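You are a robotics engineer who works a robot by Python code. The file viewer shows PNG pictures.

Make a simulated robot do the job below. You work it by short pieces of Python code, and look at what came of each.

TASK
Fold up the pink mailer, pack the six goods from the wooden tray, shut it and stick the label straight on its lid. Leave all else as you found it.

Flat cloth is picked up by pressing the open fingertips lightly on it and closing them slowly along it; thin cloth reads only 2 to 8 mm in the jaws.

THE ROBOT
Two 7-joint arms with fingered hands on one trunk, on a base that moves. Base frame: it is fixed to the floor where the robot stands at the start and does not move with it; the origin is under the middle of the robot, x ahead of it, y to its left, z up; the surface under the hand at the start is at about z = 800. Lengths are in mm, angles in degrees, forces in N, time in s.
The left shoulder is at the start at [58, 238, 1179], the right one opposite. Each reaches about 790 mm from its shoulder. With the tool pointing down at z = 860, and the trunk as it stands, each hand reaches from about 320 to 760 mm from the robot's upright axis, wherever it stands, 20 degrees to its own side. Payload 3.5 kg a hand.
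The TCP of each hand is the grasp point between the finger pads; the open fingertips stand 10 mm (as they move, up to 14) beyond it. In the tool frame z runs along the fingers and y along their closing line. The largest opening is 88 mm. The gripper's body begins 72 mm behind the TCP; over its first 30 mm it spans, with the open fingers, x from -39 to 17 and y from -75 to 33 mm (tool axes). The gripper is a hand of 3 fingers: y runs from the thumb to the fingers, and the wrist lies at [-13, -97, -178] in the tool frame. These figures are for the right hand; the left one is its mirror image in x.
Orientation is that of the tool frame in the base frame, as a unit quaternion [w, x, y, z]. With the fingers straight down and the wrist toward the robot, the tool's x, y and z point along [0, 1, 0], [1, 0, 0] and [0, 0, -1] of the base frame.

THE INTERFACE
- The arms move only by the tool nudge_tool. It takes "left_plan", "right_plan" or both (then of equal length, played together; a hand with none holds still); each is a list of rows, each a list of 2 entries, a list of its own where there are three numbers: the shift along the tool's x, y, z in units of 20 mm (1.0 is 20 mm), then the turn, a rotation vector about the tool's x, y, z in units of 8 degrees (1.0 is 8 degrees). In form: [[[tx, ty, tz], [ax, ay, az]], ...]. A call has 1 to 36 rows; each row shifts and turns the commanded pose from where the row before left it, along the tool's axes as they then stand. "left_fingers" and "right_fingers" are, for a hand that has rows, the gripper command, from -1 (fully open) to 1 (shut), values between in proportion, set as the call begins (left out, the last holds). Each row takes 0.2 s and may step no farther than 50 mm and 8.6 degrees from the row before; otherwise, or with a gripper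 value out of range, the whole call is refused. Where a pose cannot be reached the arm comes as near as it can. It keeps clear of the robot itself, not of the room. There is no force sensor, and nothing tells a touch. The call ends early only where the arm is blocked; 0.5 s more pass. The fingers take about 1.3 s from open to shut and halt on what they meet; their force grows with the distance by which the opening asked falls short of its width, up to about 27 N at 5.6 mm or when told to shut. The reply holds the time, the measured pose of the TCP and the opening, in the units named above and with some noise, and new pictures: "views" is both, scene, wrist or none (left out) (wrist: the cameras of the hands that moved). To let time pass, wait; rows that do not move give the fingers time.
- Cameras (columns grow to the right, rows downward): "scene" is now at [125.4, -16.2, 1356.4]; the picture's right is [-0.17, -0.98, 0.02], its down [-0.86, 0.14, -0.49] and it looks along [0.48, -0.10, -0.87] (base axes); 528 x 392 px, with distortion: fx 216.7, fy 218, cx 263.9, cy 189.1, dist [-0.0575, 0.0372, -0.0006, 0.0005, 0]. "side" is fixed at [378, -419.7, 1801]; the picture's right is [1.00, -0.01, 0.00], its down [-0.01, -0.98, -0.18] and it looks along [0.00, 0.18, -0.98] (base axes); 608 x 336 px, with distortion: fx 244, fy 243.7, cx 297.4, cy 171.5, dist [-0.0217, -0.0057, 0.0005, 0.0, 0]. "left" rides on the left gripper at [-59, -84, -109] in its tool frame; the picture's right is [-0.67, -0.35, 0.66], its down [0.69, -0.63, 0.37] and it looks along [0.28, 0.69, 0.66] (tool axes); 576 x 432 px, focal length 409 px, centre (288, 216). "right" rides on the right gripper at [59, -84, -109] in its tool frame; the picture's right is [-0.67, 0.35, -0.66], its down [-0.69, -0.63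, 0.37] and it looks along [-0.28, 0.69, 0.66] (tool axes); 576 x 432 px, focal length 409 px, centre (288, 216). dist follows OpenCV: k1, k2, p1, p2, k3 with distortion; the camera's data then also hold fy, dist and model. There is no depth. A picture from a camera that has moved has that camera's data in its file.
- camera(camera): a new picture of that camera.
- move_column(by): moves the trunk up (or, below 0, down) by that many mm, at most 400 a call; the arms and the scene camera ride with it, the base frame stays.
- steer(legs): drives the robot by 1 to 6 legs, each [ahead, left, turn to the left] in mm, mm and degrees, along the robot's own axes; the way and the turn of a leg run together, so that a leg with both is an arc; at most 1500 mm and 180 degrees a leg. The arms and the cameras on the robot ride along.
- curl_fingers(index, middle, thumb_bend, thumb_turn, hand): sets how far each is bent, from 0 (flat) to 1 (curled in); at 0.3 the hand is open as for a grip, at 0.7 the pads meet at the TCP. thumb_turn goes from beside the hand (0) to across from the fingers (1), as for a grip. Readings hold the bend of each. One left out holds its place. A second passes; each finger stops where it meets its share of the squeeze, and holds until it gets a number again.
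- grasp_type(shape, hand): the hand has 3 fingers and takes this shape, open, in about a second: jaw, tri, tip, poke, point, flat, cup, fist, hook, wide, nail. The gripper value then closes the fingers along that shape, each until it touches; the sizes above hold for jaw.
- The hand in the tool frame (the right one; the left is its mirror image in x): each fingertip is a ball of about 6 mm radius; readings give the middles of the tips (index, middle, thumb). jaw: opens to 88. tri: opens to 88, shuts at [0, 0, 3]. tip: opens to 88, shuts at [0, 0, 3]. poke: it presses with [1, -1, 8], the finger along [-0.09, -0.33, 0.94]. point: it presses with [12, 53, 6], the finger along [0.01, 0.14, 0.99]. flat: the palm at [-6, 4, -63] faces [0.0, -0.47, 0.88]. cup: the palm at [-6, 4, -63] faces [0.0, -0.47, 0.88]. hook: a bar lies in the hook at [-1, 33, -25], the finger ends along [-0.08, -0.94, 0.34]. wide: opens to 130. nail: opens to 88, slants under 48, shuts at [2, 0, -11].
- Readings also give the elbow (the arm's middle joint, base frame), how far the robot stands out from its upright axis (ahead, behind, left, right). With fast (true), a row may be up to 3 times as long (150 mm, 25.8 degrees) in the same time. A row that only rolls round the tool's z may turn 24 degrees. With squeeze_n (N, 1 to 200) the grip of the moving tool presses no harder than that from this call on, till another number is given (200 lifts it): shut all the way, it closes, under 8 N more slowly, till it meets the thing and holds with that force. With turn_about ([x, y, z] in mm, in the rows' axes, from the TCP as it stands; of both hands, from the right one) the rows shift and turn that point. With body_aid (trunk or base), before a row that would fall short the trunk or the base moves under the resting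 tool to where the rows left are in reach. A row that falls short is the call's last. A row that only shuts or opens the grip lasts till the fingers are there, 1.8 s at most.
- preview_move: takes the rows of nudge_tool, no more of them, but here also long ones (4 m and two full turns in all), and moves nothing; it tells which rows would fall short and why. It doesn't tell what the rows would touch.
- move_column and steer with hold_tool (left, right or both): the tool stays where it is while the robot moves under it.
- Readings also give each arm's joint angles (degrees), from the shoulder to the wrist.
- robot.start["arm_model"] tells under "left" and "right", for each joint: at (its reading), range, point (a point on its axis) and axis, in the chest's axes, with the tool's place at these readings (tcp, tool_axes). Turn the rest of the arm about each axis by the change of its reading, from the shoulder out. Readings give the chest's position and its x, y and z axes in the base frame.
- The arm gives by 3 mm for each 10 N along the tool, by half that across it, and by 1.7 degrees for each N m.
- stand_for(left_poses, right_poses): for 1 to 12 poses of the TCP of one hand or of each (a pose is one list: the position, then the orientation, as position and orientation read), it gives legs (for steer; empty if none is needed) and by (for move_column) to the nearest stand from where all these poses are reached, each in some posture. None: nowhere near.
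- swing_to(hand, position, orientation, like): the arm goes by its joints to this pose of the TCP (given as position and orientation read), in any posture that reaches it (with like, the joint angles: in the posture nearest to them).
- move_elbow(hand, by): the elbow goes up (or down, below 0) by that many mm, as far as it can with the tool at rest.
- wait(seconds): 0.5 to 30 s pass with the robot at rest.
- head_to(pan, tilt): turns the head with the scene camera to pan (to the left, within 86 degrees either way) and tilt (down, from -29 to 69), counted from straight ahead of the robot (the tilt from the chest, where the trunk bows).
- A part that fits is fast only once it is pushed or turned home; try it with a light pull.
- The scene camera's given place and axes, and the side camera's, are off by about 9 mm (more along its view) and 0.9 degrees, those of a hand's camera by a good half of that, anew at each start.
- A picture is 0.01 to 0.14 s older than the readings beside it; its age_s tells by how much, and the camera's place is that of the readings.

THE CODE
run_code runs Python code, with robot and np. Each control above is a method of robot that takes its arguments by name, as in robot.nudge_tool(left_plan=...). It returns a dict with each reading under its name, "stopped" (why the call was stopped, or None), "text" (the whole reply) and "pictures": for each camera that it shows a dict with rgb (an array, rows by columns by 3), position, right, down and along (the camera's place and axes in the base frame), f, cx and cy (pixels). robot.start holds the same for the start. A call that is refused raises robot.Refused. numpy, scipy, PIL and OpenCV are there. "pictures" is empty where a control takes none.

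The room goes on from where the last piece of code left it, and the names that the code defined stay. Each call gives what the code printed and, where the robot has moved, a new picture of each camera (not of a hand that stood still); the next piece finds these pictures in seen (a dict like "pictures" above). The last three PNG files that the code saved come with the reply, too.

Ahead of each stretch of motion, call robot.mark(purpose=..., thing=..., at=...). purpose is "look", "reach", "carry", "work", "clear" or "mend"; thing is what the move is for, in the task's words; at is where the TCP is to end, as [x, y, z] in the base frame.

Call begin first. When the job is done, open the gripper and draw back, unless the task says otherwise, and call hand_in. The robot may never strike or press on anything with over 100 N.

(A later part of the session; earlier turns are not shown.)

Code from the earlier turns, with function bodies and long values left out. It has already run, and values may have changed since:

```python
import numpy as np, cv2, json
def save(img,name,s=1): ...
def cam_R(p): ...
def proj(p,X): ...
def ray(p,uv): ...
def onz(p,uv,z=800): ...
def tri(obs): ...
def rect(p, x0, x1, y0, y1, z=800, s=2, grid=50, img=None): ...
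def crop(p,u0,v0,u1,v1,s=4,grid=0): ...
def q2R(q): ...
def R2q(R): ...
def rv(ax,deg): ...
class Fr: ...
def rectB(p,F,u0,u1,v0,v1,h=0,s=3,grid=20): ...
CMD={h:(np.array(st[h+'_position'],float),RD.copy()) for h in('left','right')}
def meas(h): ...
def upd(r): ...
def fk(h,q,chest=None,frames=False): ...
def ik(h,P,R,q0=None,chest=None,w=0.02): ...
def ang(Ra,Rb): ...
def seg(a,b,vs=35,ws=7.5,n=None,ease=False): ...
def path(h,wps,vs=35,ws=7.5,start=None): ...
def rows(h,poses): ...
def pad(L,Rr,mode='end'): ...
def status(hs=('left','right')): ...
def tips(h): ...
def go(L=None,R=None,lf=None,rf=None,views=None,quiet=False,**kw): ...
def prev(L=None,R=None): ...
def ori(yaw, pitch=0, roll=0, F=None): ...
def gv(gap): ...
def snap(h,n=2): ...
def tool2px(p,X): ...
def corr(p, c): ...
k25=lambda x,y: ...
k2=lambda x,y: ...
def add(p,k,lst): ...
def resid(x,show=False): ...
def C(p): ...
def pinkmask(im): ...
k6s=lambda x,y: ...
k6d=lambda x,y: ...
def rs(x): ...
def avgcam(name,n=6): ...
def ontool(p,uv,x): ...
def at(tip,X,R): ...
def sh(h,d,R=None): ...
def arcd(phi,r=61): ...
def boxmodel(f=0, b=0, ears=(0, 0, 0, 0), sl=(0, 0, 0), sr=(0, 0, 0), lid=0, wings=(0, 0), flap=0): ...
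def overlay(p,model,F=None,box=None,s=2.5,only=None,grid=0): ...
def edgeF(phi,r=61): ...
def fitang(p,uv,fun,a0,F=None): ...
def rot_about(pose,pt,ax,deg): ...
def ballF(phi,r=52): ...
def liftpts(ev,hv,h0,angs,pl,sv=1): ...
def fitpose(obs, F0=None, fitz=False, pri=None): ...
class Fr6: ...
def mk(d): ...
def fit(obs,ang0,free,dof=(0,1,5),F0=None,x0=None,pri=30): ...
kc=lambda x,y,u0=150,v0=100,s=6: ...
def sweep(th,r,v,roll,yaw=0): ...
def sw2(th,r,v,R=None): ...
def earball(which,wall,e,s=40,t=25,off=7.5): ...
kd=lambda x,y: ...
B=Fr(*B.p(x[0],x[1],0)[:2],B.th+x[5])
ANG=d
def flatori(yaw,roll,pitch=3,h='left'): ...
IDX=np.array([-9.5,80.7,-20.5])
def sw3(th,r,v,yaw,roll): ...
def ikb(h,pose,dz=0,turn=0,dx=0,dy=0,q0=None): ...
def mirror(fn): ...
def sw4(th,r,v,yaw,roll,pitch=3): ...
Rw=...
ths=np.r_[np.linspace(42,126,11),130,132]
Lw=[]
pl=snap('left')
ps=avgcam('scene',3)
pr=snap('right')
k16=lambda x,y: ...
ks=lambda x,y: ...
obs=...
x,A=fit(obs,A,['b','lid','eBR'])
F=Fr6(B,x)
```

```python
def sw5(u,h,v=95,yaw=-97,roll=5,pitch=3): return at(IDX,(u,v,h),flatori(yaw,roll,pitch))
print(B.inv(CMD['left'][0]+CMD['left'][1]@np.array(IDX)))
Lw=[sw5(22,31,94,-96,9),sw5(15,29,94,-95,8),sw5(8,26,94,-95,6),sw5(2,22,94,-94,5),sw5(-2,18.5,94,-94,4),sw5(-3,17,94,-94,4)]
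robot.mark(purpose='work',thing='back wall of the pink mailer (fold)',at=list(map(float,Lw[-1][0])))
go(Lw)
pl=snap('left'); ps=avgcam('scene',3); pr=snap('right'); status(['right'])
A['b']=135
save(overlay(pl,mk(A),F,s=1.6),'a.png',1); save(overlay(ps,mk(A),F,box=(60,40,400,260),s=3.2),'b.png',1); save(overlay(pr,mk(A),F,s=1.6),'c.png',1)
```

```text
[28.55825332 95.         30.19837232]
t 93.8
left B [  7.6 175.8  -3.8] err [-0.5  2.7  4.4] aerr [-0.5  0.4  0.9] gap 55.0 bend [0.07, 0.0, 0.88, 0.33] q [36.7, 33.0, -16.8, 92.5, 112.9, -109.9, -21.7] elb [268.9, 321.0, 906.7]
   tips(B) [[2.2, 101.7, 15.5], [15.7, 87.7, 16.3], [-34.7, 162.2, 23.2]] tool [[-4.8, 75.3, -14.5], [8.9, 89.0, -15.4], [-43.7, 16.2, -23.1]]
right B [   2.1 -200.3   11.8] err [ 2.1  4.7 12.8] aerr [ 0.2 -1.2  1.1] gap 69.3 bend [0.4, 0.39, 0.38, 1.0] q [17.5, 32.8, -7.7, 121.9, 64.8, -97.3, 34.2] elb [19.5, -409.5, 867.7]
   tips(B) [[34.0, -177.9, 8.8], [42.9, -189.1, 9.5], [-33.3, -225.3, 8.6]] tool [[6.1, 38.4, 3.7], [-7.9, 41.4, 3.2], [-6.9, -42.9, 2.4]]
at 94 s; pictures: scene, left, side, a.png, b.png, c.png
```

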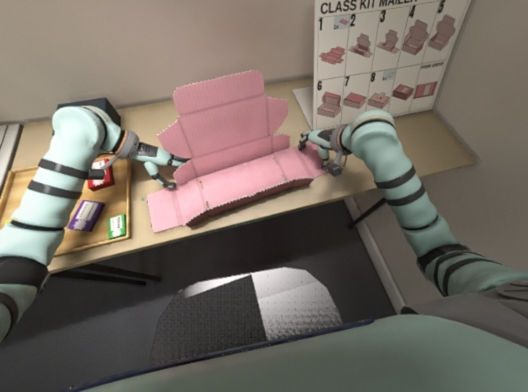

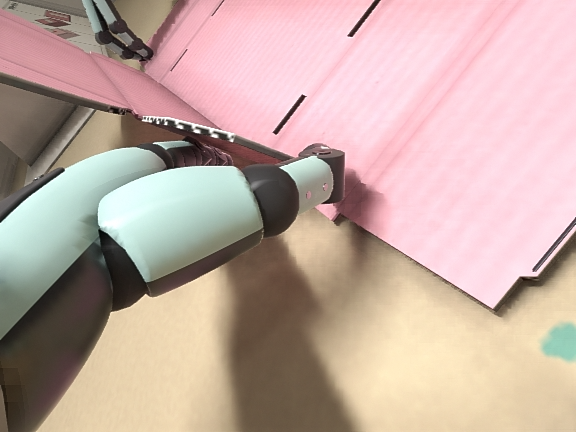

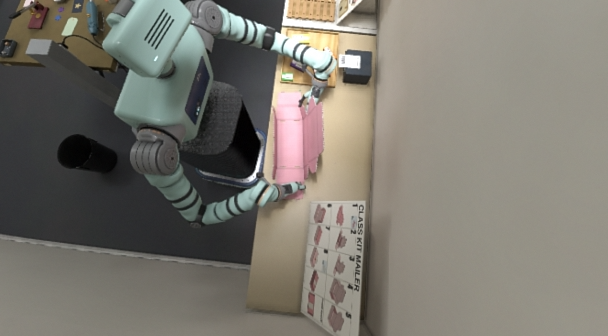

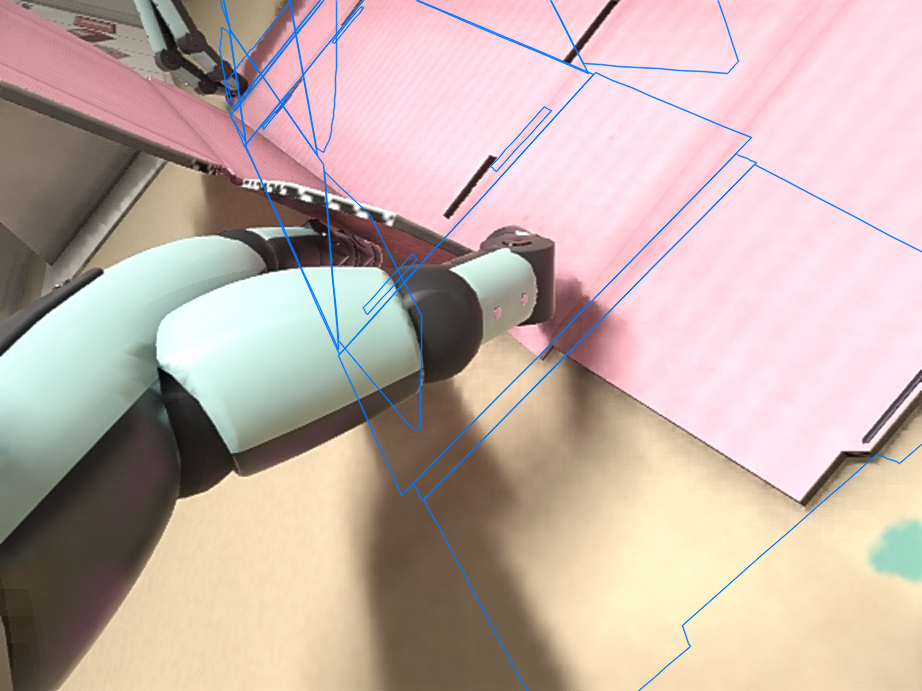

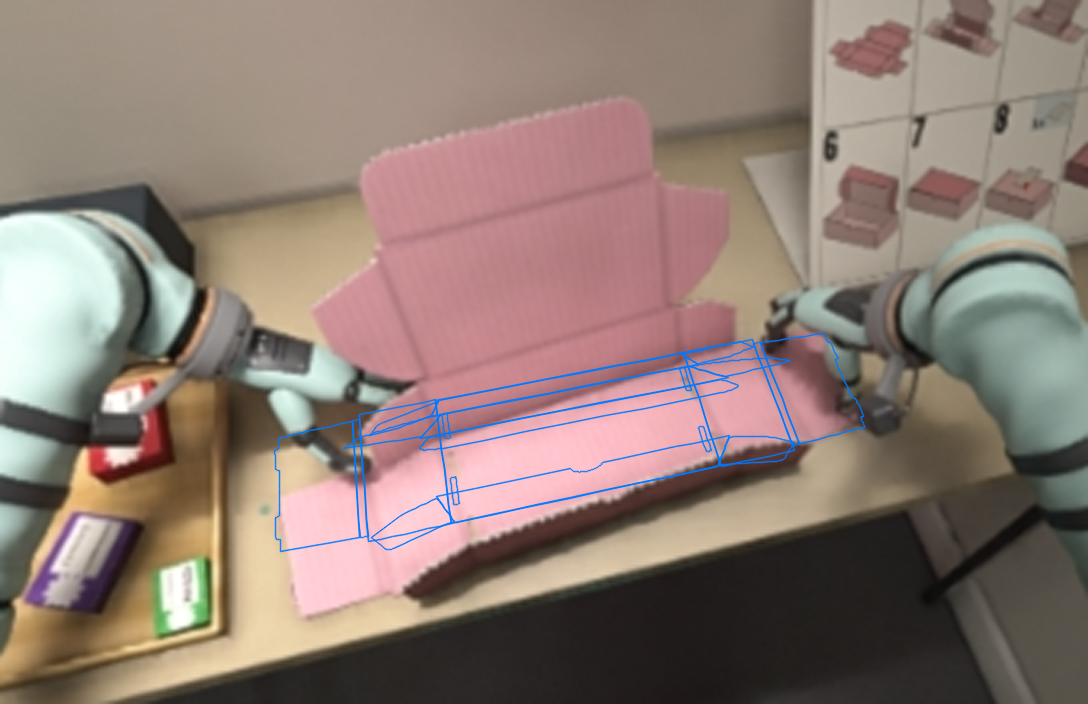

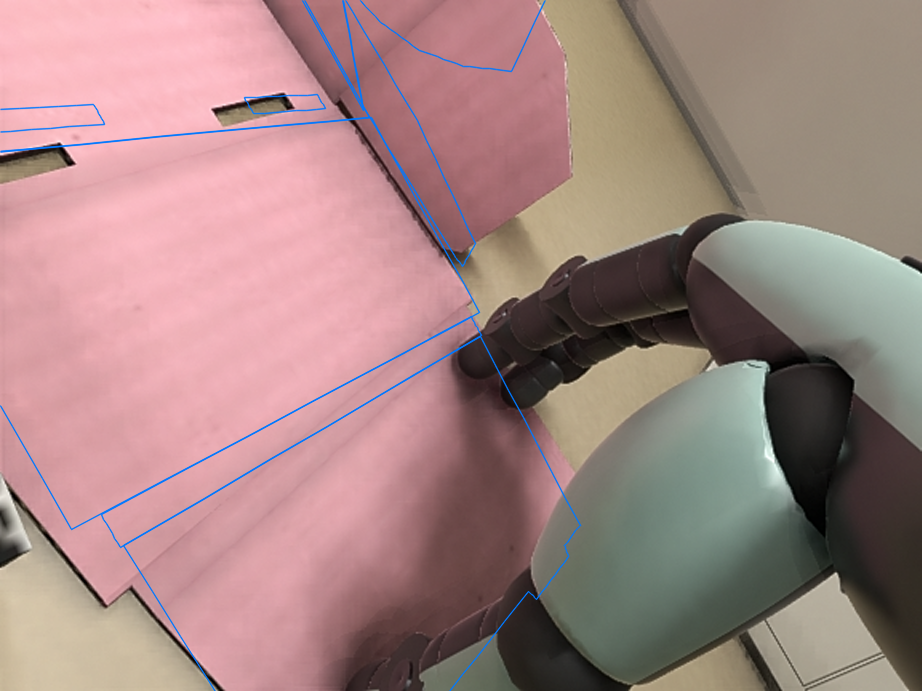

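```python
obs=[(pl,k16(447,216),'slot11',(0,3)) ,(pl,k16(492,157),'slot11',(1,2)),(pl,k16(803,503),'innerL',1),(pl,k16(568,60),'slot-11',(0,3)),
(pr,k16(215,117),'slot1-1',(0,3)),(pr,k16(290,102),'slot1-1',(1,2)),(pr,k16(68,155),'slot-1-1',(0,3)),(pr,k16(107,603),'outerR',2),(pr,k16(472,301),'outerR',1),
(pr,k16(573,177),'eBR',3),(pr,k16(567,55),'eBR',4),(ps,ks(381,156),'flap',3),(ps,ks(625,99),'flap',4),(ps,ks(377,257),'lid',1),(ps,ks(659,173),'lid',2),(ps,ks(302,615),'innerL',10)]
obs[0]=(pl,k16(447,216),'slot11',(1,2)); obs[1]=(pl,k16(492,157),'slot11',(0,3))
A.update(b=68)
x,A=fit(obs,A,['b','lid','eBR'],dof=(0,1,2,3,5),x0=[-40,0,0,0,0,11])
F=Fr6(B,x)
save(overlay(pl,mk(A),F,s=1.6),'a.png',1); save(overlay(ps,mk(A),F,box=(60,40,400,260),s=3.2),'b.png',1); save(overlay(pr,mk(A),F,s=1.6),'c.png',1)
print(F.p((0,0,0)))
```

```text
pose [-42.8 -10.    0.1   0.    0.   12.3] {'b': 75.6, 'lid': -0.7, 'eBR': -6.9} res [0.8 0.1 0.2 1.  0.5 0.3 0.9 0.4 0.7 0.3 0.1 2.3 0.9 2.8 1.5 1.5]
[ 360.11561816 -107.08119195  800.1467824 ]
at 94 s; pictures: a.png, b.png, c.png
```

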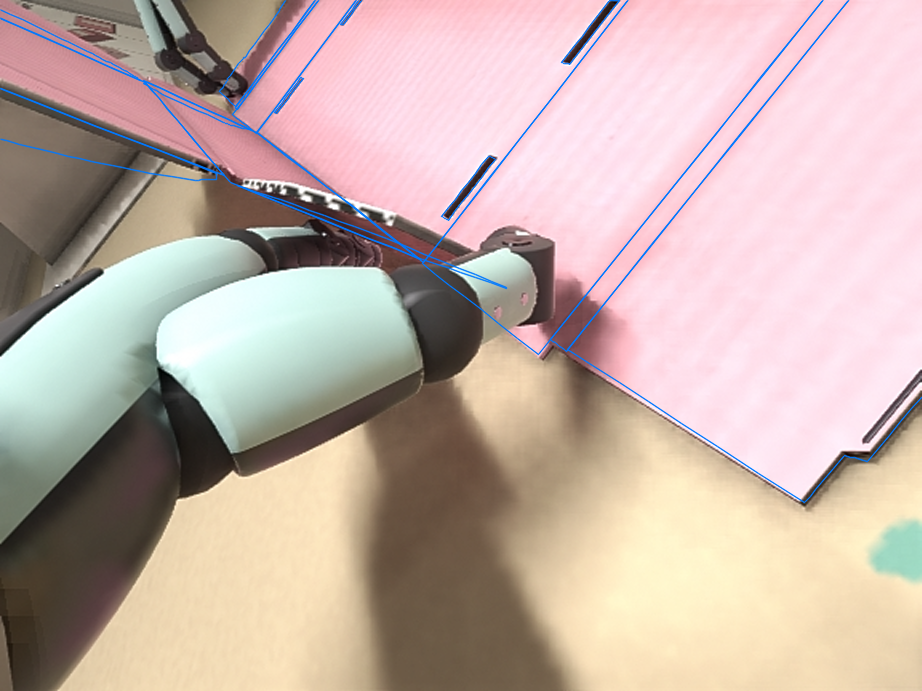

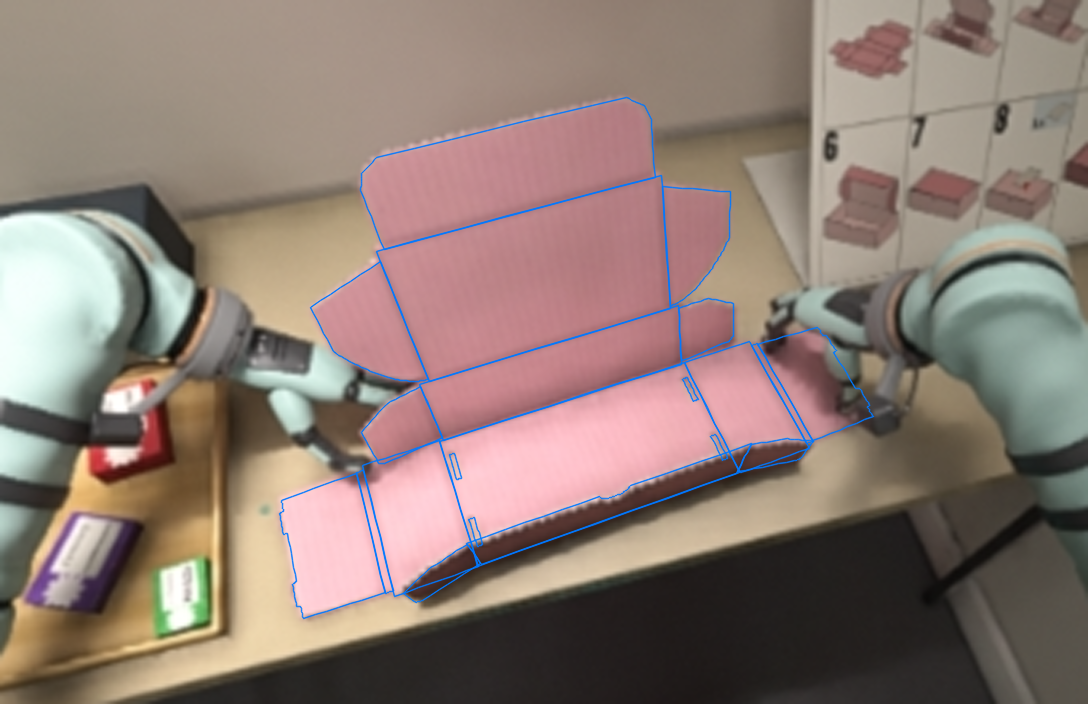

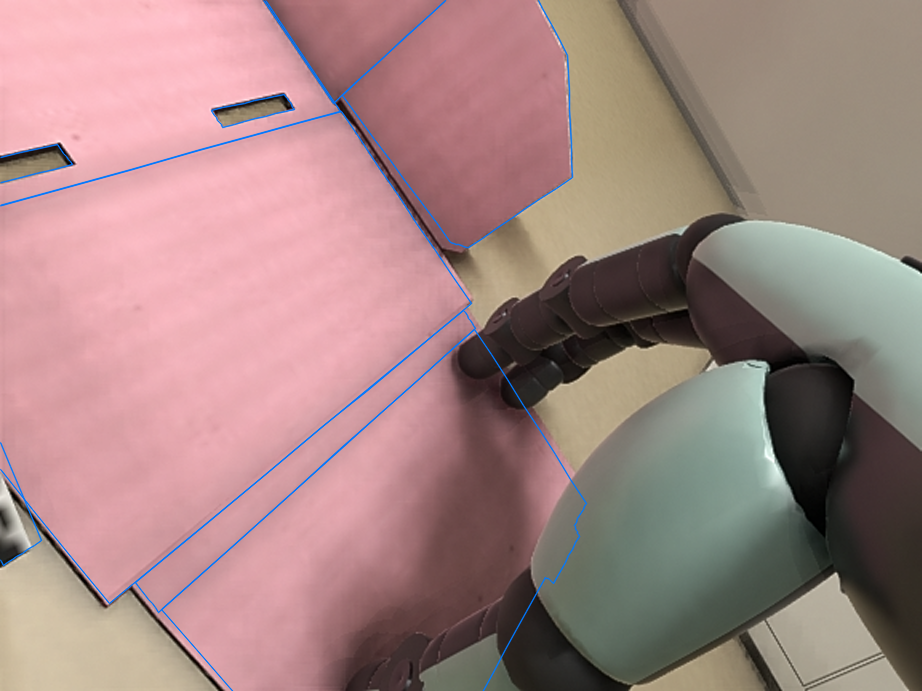

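```python
c=F.p((0,0,0)); B=Fr(c[0],c[1],-12+12.3); ANG=dict(A); ANG['b']=68
status()
Rw=path('right',[(CMD['right'][0]+[0,0,30],CMD['right'][1]),(B.p((0,-180,86)),ori(8,0)),(B.p((-35,-90,92)),ori(0,3),45),(B.p((-62,-10,84)),ori(0,7),45),(B.p((-62,3,50)),ori(0,8)),(B.p((-60,3,12)),ori(0,8),20)])
Lw=path('left',[sw4(40,36,101,-102,6,3),sw4(45,53,98,-99,12,3)],vs=12)
print(len(Rw),len(Lw)); r=prev(Lw,Rw)
q=None
for p in Rw:
    q,e,a=ik('right',p[0],p[1],q); print(B.inv(p[0]).round(0),q.round(0),round(e,1))
for p in Lw: print(B.inv(p[0]+p[1]@np.array(IDX)).round(0),B.inv(p[0]+p[1]@np.array([-43,18,-23])).round(0))
```

```text
left B [ 88.8 170.9  -3.8] err [0.1 2.7 4.4] aerr [-0.4  0.5  0.9] gap 55.0 bend [0.07, 0.0, 0.88, 0.33] q [36.7, 33.0, -16.8, 92.5, 112.9, -109.9, -21.7] elb [268.9, 321.0, 906.7]
   tips(B) [[67.7, 99.6, 15.5], [77.9, 83.1, 16.3], [44.5, 166.5, 23.2]] tool [[-4.8, 75.3, -14.5], [8.9, 89.0, -15.4], [-43.7, 16.2, -23.1]]
right B [   3.5 -195.4   11.8] err [ 3.1  4.2 12.8] aerr [-0.1 -1.2  1.1] gap 69.3 bend [0.4, 0.39, 0.38, 1.0] q [17.5, 32.8, -7.7, 121.9, 64.8, -97.3, 34.2] elb [19.5, -409.5, 867.7]
   tips(B) [[39.4, -180.3, 8.8], [45.6, -193.2, 9.5], [-36.5, -212.4, 8.6]] tool [[6.1, 38.4, 3.7], [-7.9, 41.4, 3.2], [-6.9, -42.9, 2.4]]
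12 4
every row is in reach
left fingertips at the last pose, as now bent (base frame): [[460.0, -5.0, 836.0], [470.0, -16.0, 831.0], [424.0, 58.0, 844.0]]
right fingertips at the last pose, as now bent (base frame): [[339.0, -96.0, 813.0], [342.0, -110.0, 815.0], [259.0, -110.0, 804.0]]
[   0. -200.   29.] [  19.   35.   -7.  123.   69. -101.   38.] 0.0
[   0. -190.   58.] [  23.   36.   -8.  127.   72. -109.   48.] 0.0
[  -0. -180.   86.] [  27.   38.   -9.  129.   76. -116.   59.] 0.0
[ -12. -150.   88.] [  28.   35.  -14.  134.   73. -121.   69.] 0.0
[ -23. -120.   90.] [  29.   32.  -19.  138.   70. -128.   79.] 0.0
[-35. -90.  92.] [  24.   12.  -18.  141.   63. -144.   77.] 0.1
[-48. -50.  88.] [  10.  -20.  -19.  141.   24. -129.   37.] 3.3
[-62. -10.  84.] [   3.  -20.  -32.  141.   12. -120.   37.] 2.4
[-62.  -4.  67.] [   1.  -16.  -34.  140.   10. -115.   39.] 0.0
[-62.   3.  50.] [  -0.  -12.  -36.  138.    9. -110.   40.] 0.0
[-61.   3.  31.] [  -1.   -9.  -36.  136.    8. -105.   41.] 0.0
[-60.   3.  12.] [  -2.   -6.  -37.  134.    7. -100.   42.] 0.0
[73. 97. 20.] [ 53. 165.  22.]
[ 84. 101.  22.] [ 61. 168.  25.]
[89. 99. 29.] [ 63. 166.  34.]
[94. 98. 36.] [ 65. 163.  43.]
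at 94 s; pictures: scene, side
```

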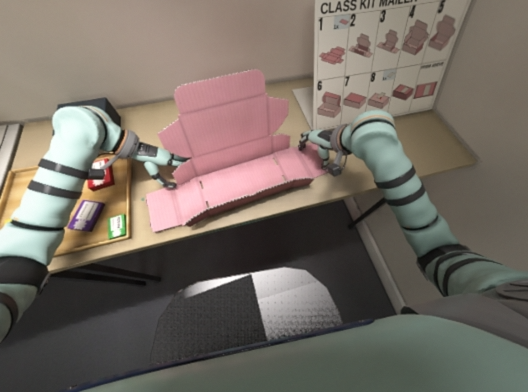

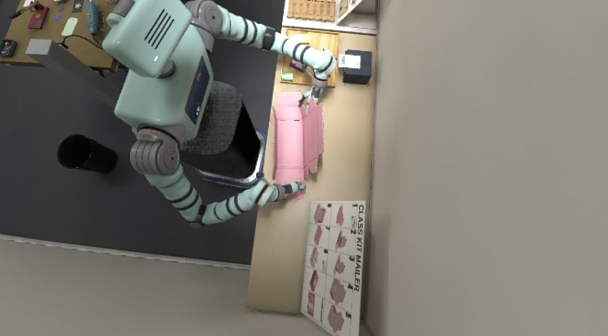

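```python
Rw=path('right',[(CMD['right'][0]+[0,0,36],CMD['right'][1],40),(B.p((0,-175,84)),ori(6,0),45),(B.p((-30,-90,88)),ori(0,0),45),(B.p((-60,-12,82)),ori(0,3),45),(B.p((-62,1,76)),ori(0,5))])
Lw=[CMD['left']]*2+path('left',[sw4(40,36,101,-102,6,3),sw4(45,53,98,-99,12,3)],vs=12)
robot.mark(purpose='reach',thing='front wall of the pink mailer',at=list(map(float,B.p((-59,3,15)))))
go(Lw,Rw,rf=gv(46))
pl=snap('left'); ps=avgcam('scene',3); pr=snap('right')
save(overlay(pl,mk(ANG),s=1.6),'a.png',1); save(overlay(ps,mk(ANG),box=(60,40,400,260),s=3.2),'b.png',1); save(overlay(pr,mk(ANG),s=1.6),'c.png',1)
```

```text
t 97.3
left B [103.7 178.9  12.9] err [-0.4  1.7  1.8] aerr [-0.2  0.1  0.1] gap 62.9 bend [0.0, 0.0, 0.91, 0.28] q [38.8, 35.1, -16.0, 90.3, 115.2, -109.5, -11.0] elb [277.6, 327.4, 917.3]
   tips(B) [[93.1, 99.3, 38.0], [110.3, 90.2, 30.5], [62.3, 171.4, 38.1]] tool [[-10.0, 81.2, -19.8], [8.9, 89.0, -15.4], [-44.9, 11.1, -16.5]]
right B [-60.9   2.6  73.5] err [ 1.1  1.6 -2.5] aerr [-0.3 -0.   0.3] gap 44.0 bend [0.49, 0.49, 0.51, 1.0] q [33.7, 17.5, -48.2, 140.9, 59.1, -149.3, 109.4] elb [110.5, -323.0, 858.6]
   tips(B) [[-32.1, 8.5, 71.8], [-31.2, -6.4, 72.1], [-90.0, 2.6, 68.3]] tool [[5.8, 28.6, 4.2], [-9.1, 29.4, 4.0], [0.2, -29.4, 2.6]]
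at 97 s; pictures: scene, right, left, side, a.png, b.png, c.png
```

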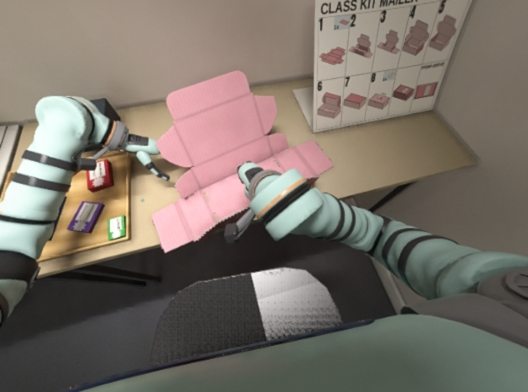

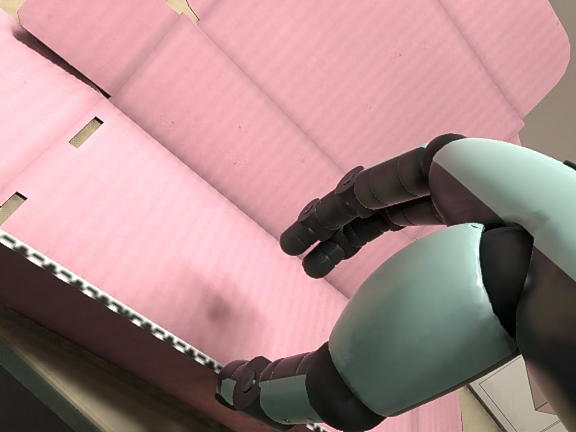

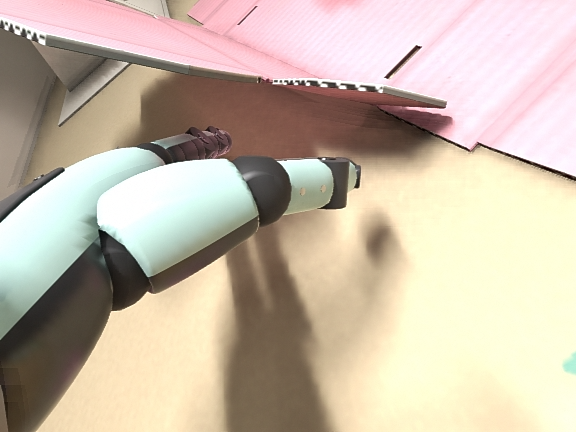

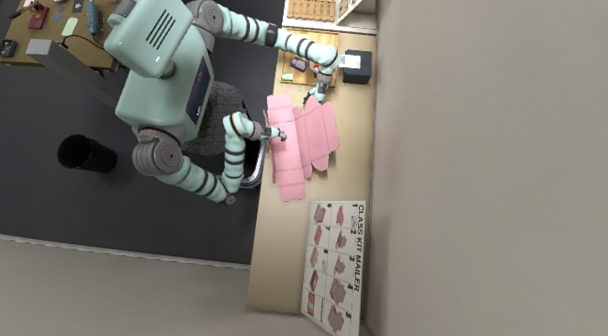

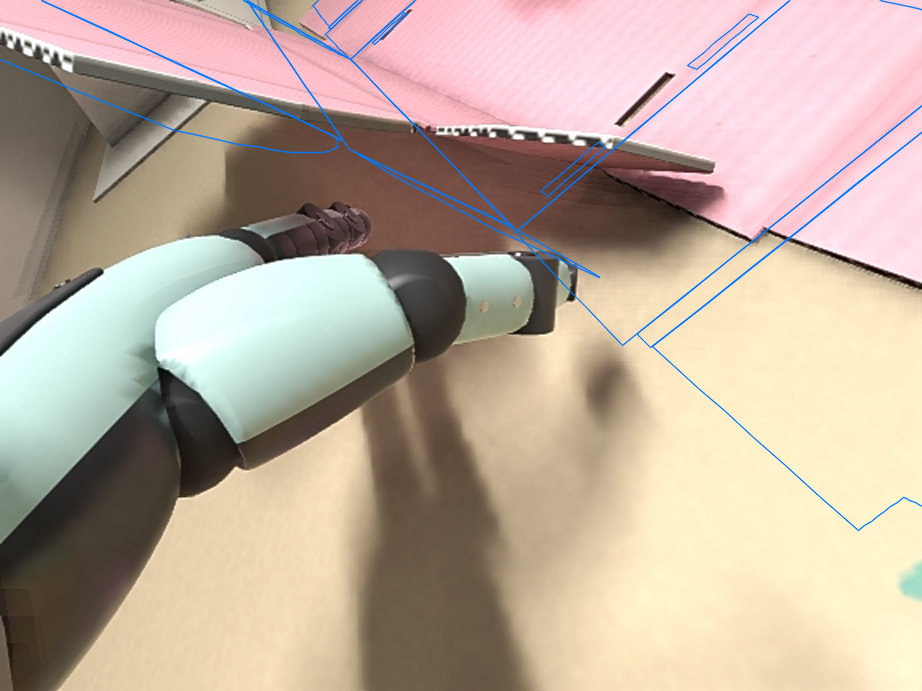

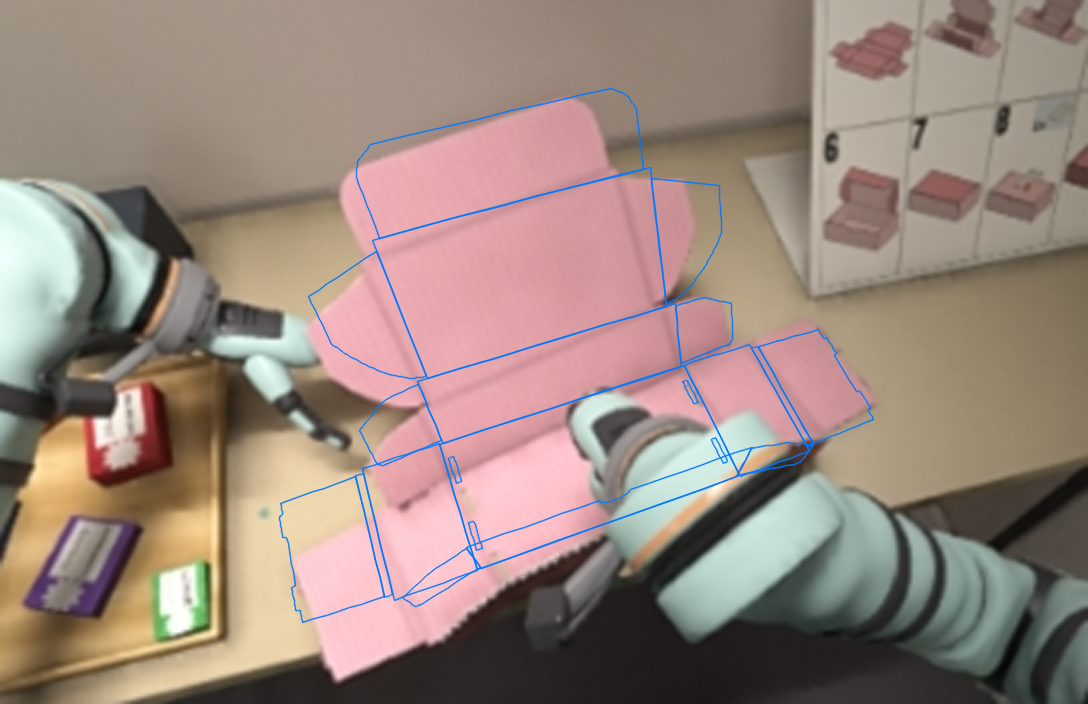

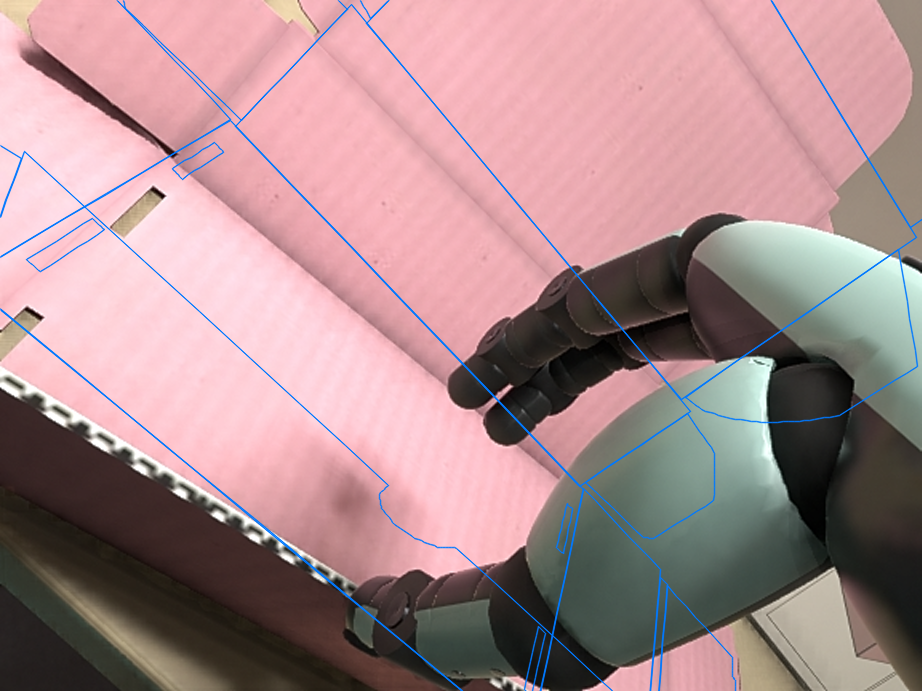

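```python
obs=[(pl,k16(619,123),'slot11',(1,2)),(pl,k16(671,73),'slot11',(0,3)),(pl,k16(755,239),'outerL',1),
(pr,k16(160,191),'slot11',(1,2)),(pr,k16(117,231),'slot11',(0,3)),(pr,k16(34,312),'slot-11',(0,3)),(pr,k16(176,155),'floor',0),
(ps,ks(352,172),'flap',3),(ps,ks(565,98),'flap',4),(ps,ks(337,682),'innerL',10),(ps,ks(805,320),'innerR',1),(ps,ks(875,400),'innerR',10),(pr,k16(833,194),'lid',2),(pr,k16(292,20),'back',1)]
x,A=fit(obs,ANG,['b','lid'],dof=(0,1,5),x0=[-20,0,0,0,0,7])
F=Fr6(B,x)
save(overlay(pl,mk(A),F,s=1.6),'a.png',1); save(overlay(ps,mk(A),F,box=(60,40,400,260),s=3.2),'b.png',1); save(overlay(pr,mk(A),F,s=1.6),'c.png',1)
print(F.p((0,0,0)))
```

```text
pose [-18.1  -6.1   0.    0.    0.    8. ] {'b': 49.6, 'lid': 6.4} res [0.6 0.8 1.8 0.9 0.8 1.3 1.5 1.3 0.4 0.3 1.3 0.3 1.5 1.5]
[ 342.08840998 -113.29524552  800.        ]
at 97 s; pictures: a.png, b.png, c.png
```

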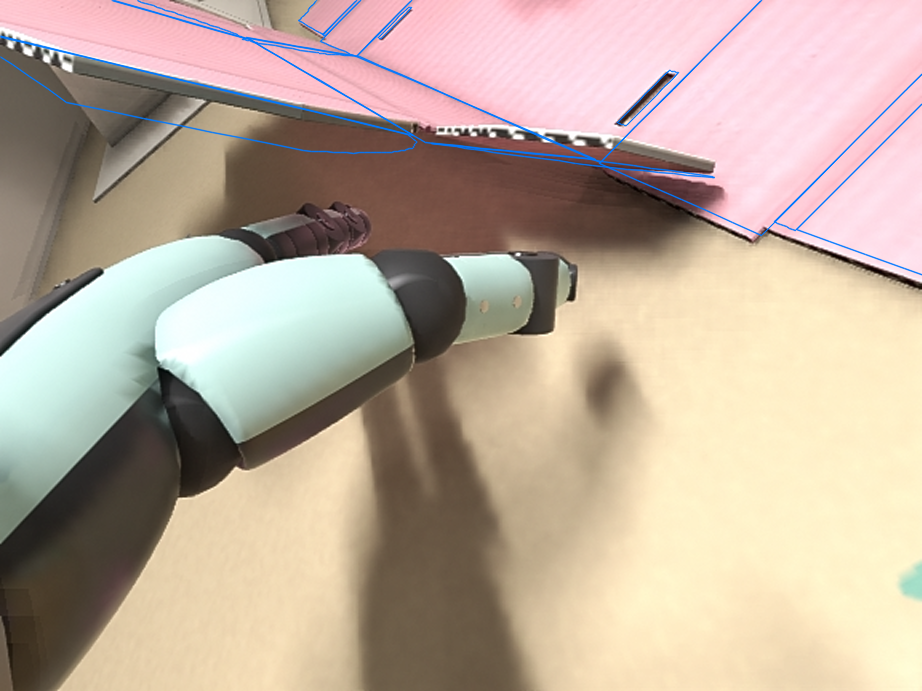

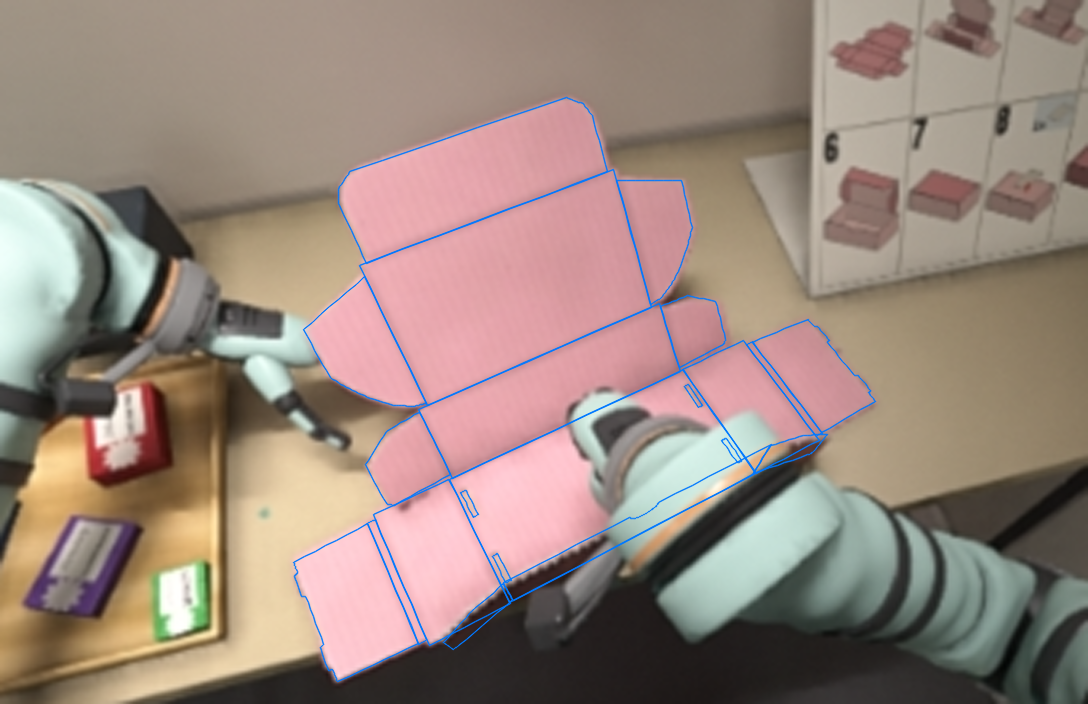

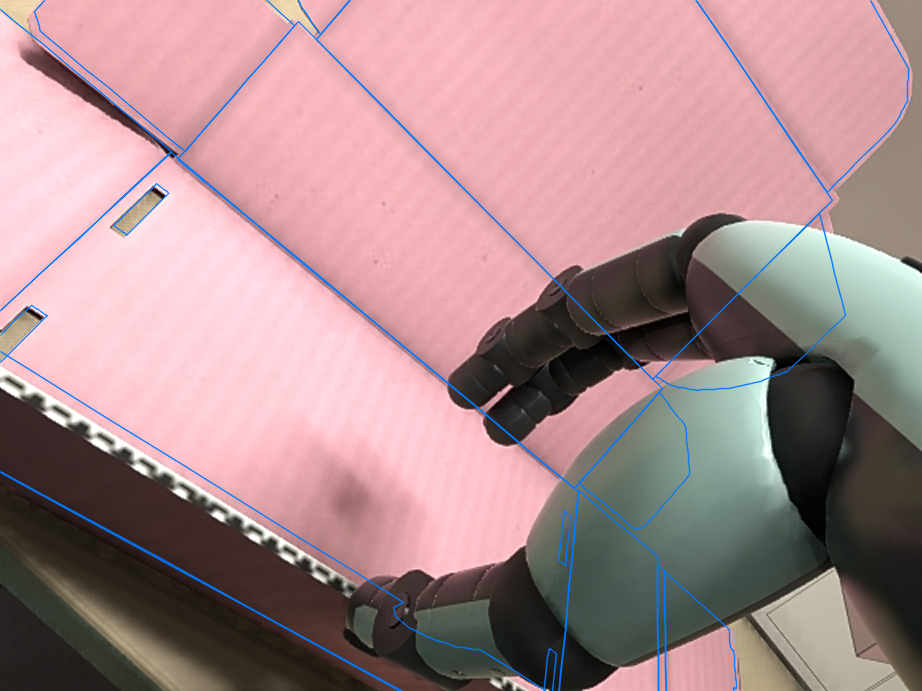

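```python
c=F.p((0,0,0)); B=Fr(c[0],c[1],0.3+8.0); ANG=dict(A); ANG.update(b=51,lid=3,f=78,wL=0)
status()
Rw=path('right',[(B.p((-50,8,79)),ori(-4,2)),(B.p((-58,4,72)),ori(0,0)),(B.p((-62,3,45)),ori(0,0)),(B.p((-60,3,18)),ori(0,3),15)])
r=prev(R=Rw)
for p in Rw: print(B.inv(p[0]+p[1]@np.array([0,-41,2])).round(0))
```

```text
left B [146.4 166.3  12.9] err [-0.2  1.8  1.8] aerr [-0.2  0.1  0.1] gap 62.9 bend [0.0, 0.0, 0.91, 0.28] q [38.8, 35.1, -16.0, 90.3, 115.2, -109.5, -11.0] elb [277.6, 327.4, 917.3]
   tips(B) [[124.8, 88.9, 38.0], [140.5, 77.5, 30.5], [104.3, 164.6, 38.1]] tool [[-10.0, 81.2, -19.8], [8.9, 89.0, -15.4], [-44.9, 11.1, -16.5]]
right B [-41.2  14.6  73.5] err [ 1.3  1.4 -2.5] aerr [-0.3  0.   0.3] gap 44.0 bend [0.49, 0.49, 0.51, 1.0] q [33.7, 17.5, -48.2, 140.9, 59.1, -149.3, 109.4] elb [110.5, -323.0, 858.6]
   tips(B) [[-11.8, 16.4, 71.8], [-13.1, 1.6, 72.1], [-70.0, 18.7, 68.3]] tool [[5.8, 28.6, 4.2], [-9.1, 29.4, 4.0], [0.2, -29.4, 2.6]]
every row is in reach
right fingertips at the last pose, as now bent (base frame): [[311.0, -108.0, 816.0], [313.0, -122.0, 816.0], [254.0, -122.0, 813.0]]
[-91.  11.  76.]
[-99.   4.  70.]
[-103.    3.   43.]
[-102.    3.   28.]
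[-101.    3.   14.]
at 97 s; pictures: scene, side
```

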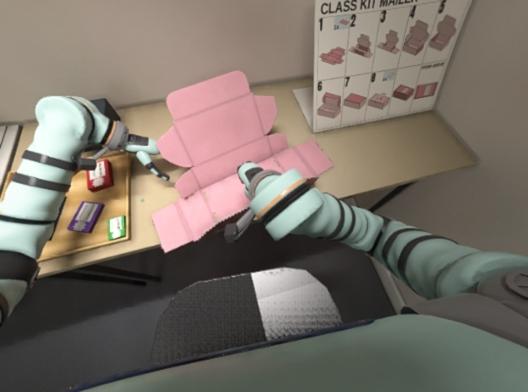

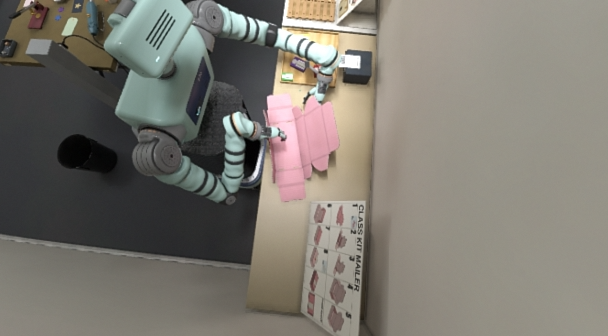

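```python
robot.mark(purpose='mend',thing='pink mailer (slid toward the table edge): pinch its front wall',at=list(map(float,B.p((-60,3,16)))))
go(R=Rw,rf=gv(58))
pr=snap('right'); save(overlay(pr,mk(ANG),s=1.6),'a.png',1)
```

```text
t 98.8
right B [-58.3   4.6  17.2] err [ 1.7  1.6 -0.8] aerr [-0.2 -0.1  0.4] gap 60.8 bend [0.44, 0.44, 0.42, 0.99] q [30.0, 30.5, -53.6, 140.0, 44.6, -119.9, 92.1] elb [77.8, -388.5, 870.1]
   tips(B) [[-23.9, 9.9, 14.9], [-23.5, -4.3, 15.2], [-94.4, 4.4, 12.3]] tool [[5.1, 34.3, 4.1], [-9.1, 34.6, 3.9], [0.1, -36.3, 3.0]]
at 99 s; pictures: scene, right, side, a.png
```

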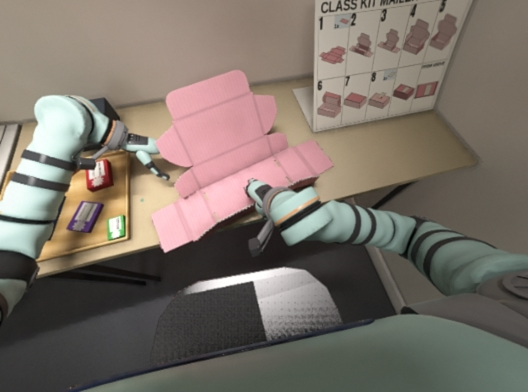

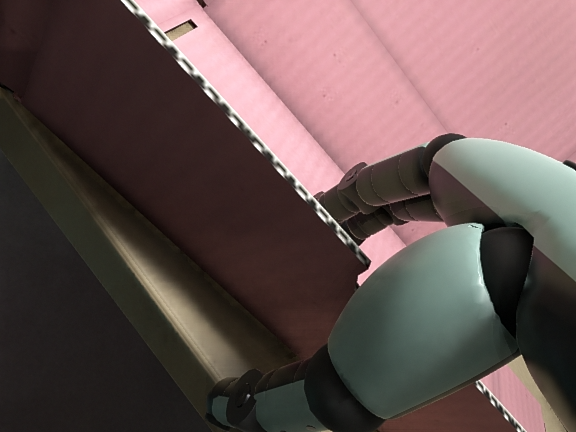

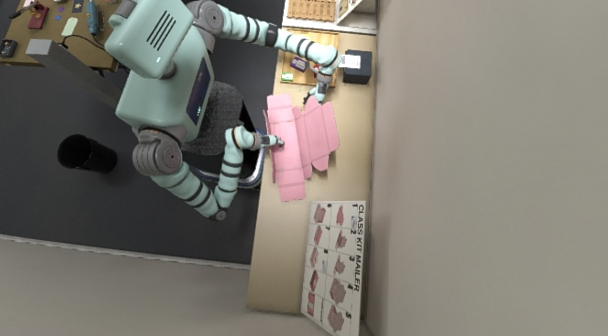

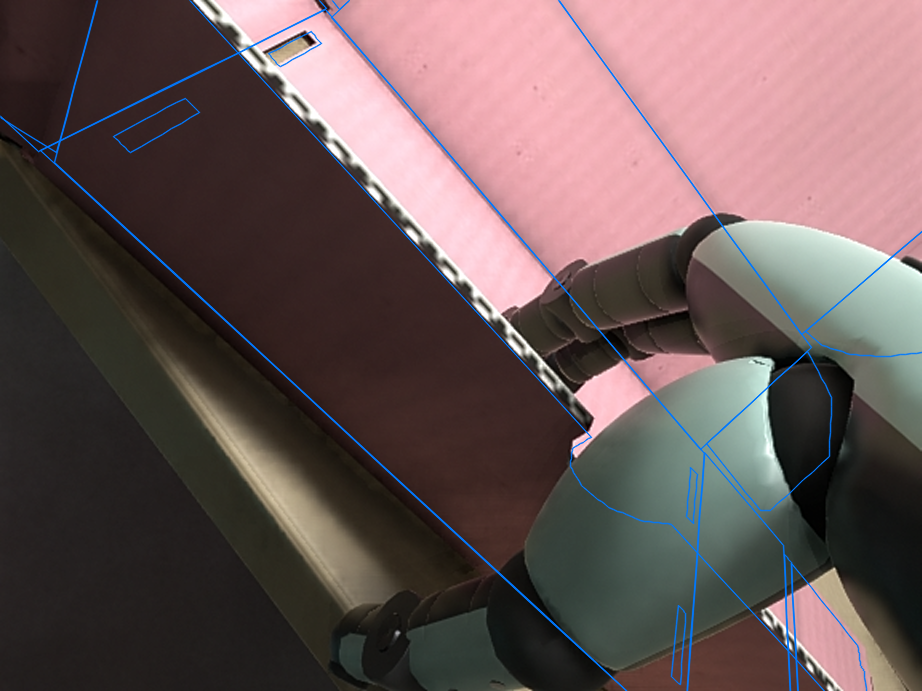

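```python
go(R=[CMD['right']],rf=1)
def relF(F,pose): return (F.inv(pose[0]),F.R.T@pose[1])
def absF(F,rel): return (F.p(rel[0]),F.R@rel[1])
def lerpF(F0,F1,t): return Fr(F0.o[0]+(F1.o[0]-F0.o[0])*t,F0.o[1]+(F1.o[1]-F0.o[1])*t,F0.th+(F1.th-F0.th)*t)
print(B.o,B.th)
T=Fr(418,-104,-10)
r0=relF(B,CMD['right']); r1=relF(B,(B.p((-60,3,20)),ori(0,9))); l0=relF(B,CMD['left']); l1=relF(B,sw4(33,55,93,-97,15,3))
n=7; ts=[0.35*t+0.65*(3*t*t-2*t**3) for t in np.arange(1,n+1)/n]
Rw=[absF(lerpF(B,T,t),p) for t,p in zip(ts,seg(r0,r1,n=n))]; Lw=[absF(lerpF(B,T,t),p) for t,p in zip(ts,seg(l0,l1,n=n,ease=True))]
r=prev(Lw,Rw)
pr=snap('right'); save(overlay(pr,mk(ANG),s=1.6),'a.png',1)
```

```text
t 101.5
right B [-58.1   4.6  17.4] err [ 1.9  1.6 -0.6] aerr [-0.2 -0.1  0.4] gap 0.0 bend [0.7, 0.71, 0.69, 1.0] q [30.1, 30.5, -53.5, 140.0, 44.7, -119.9, 92.1] elb [76.8, -385.0, 870.5]
   tips(B) [[-55.7, 8.7, 14.1], [-54.5, -5.1, 15.0], [-65.6, 5.2, 14.8]] tool [[4.1, 2.3, 3.4], [-9.7, 3.4, 2.6], [0.6, -7.6, 2.2]]
[ 342.08840998 -113.29524552  800.        ] 8.3
every row is in reach
left fingertips at the last pose, as now bent (base frame): [[534.0, -28.0, 831.0], [550.0, -39.0, 823.0], [514.0, 45.0, 833.0]]
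right fingertips at the last pose, as now bent (base frame): [[363.0, -85.0, 817.0], [361.0, -100.0, 818.0], [353.0, -87.0, 817.0]]
at 102 s; pictures: scene, right, side, a.png
```

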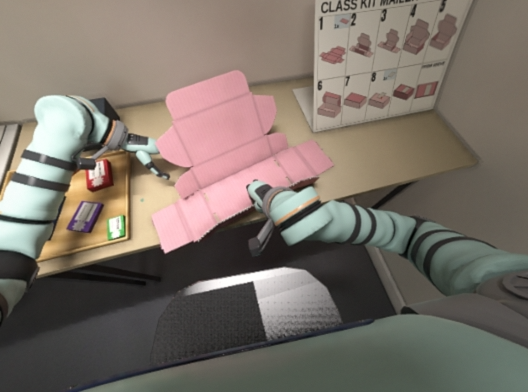

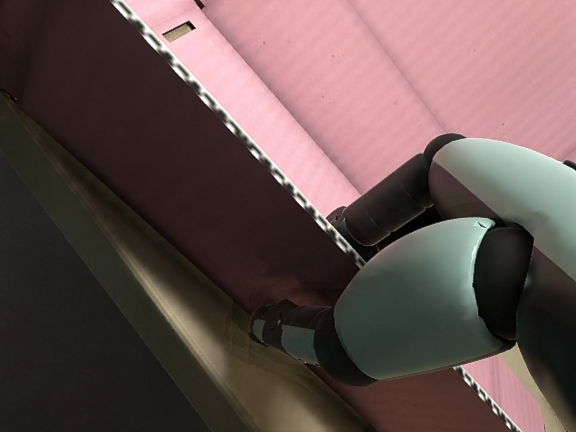

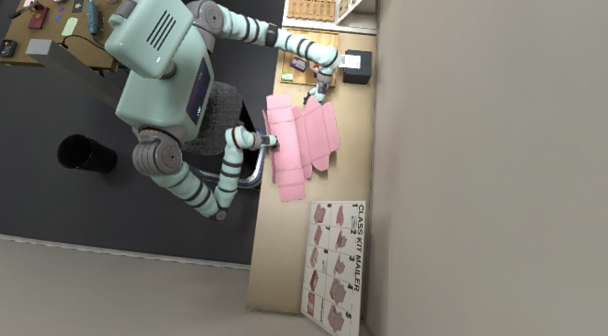

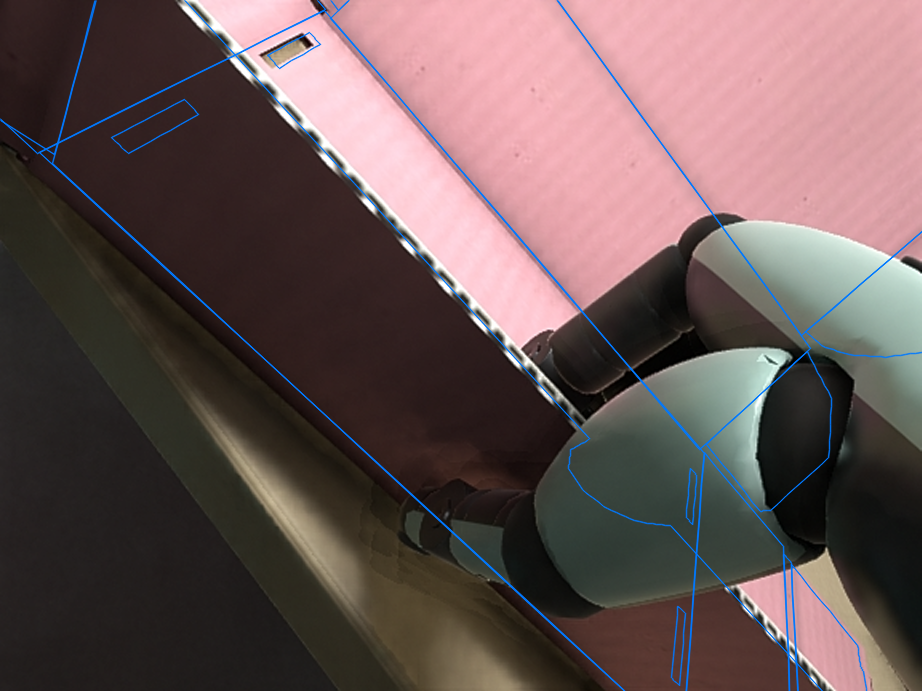

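```python
robot.mark(purpose='carry',thing='pink mailer, back to the middle of the table',at=list(map(float,T.p((-60,3,16)))))
Rw=[(p[0]+[0,0,2*np.sin(np.pi*t)],p[1]) for p,t in zip(Rw,ts)]
B=T
Rw+= [(B.p((-60,3,15)),ori(0,9)),(B.p((-60,3,11)),ori(0,9))]
go(Lw,Rw)
pl=snap('left'); ps=avgcam('scene',3); pr=snap('right')
save(overlay(pl,mk(ANG),s=1.6),'a.png',1); save(overlay(ps,mk(ANG),box=(60,40,400,260),s=3.2),'b.png',1); save(overlay(pr,mk(ANG),s=1.6),'c.png',1)
```

```text
t 103.7
left B [105.8 175.6   5.2] err [-1.2  2.8  1.4] aerr [ 0.2 -0.1  0.3] gap 60.8 bend [0.0, 0.0, 0.96, 0.28] q [61.3, 26.4, -18.6, 47.3, 116.9, -116.1, -30.5] elb [347.7, 242.0, 977.4]
   tips(B) [[101.1, 95.2, 29.5], [118.5, 87.2, 21.1], [68.6, 163.8, 32.2]] tool [[-10.0, 81.2, -19.8], [8.9, 89.0, -15.4], [-42.4, 12.6, -17.2]]
right B [-59.1   5.8  16.4] err [0.9 2.8 5.4] aerr [-0.4 -0.6 -0.1] gap 0.0 bend [0.71, 0.71, 0.68, 1.0] q [35.3, 15.7, -54.1, 122.2, 32.2, -126.3, 104.7] elb [118.4, -312.2, 859.0]
   tips(B) [[-58.4, 10.7, 14.0], [-56.3, -0.8, 14.3], [-66.2, 6.4, 13.0]] tool [[4.9, 0.3, 2.4], [-6.6, 2.4, 2.6], [0.6, -7.6, 2.2]]
at 104 s; pictures: scene, right, left, side, a.png, b.png, c.png
```

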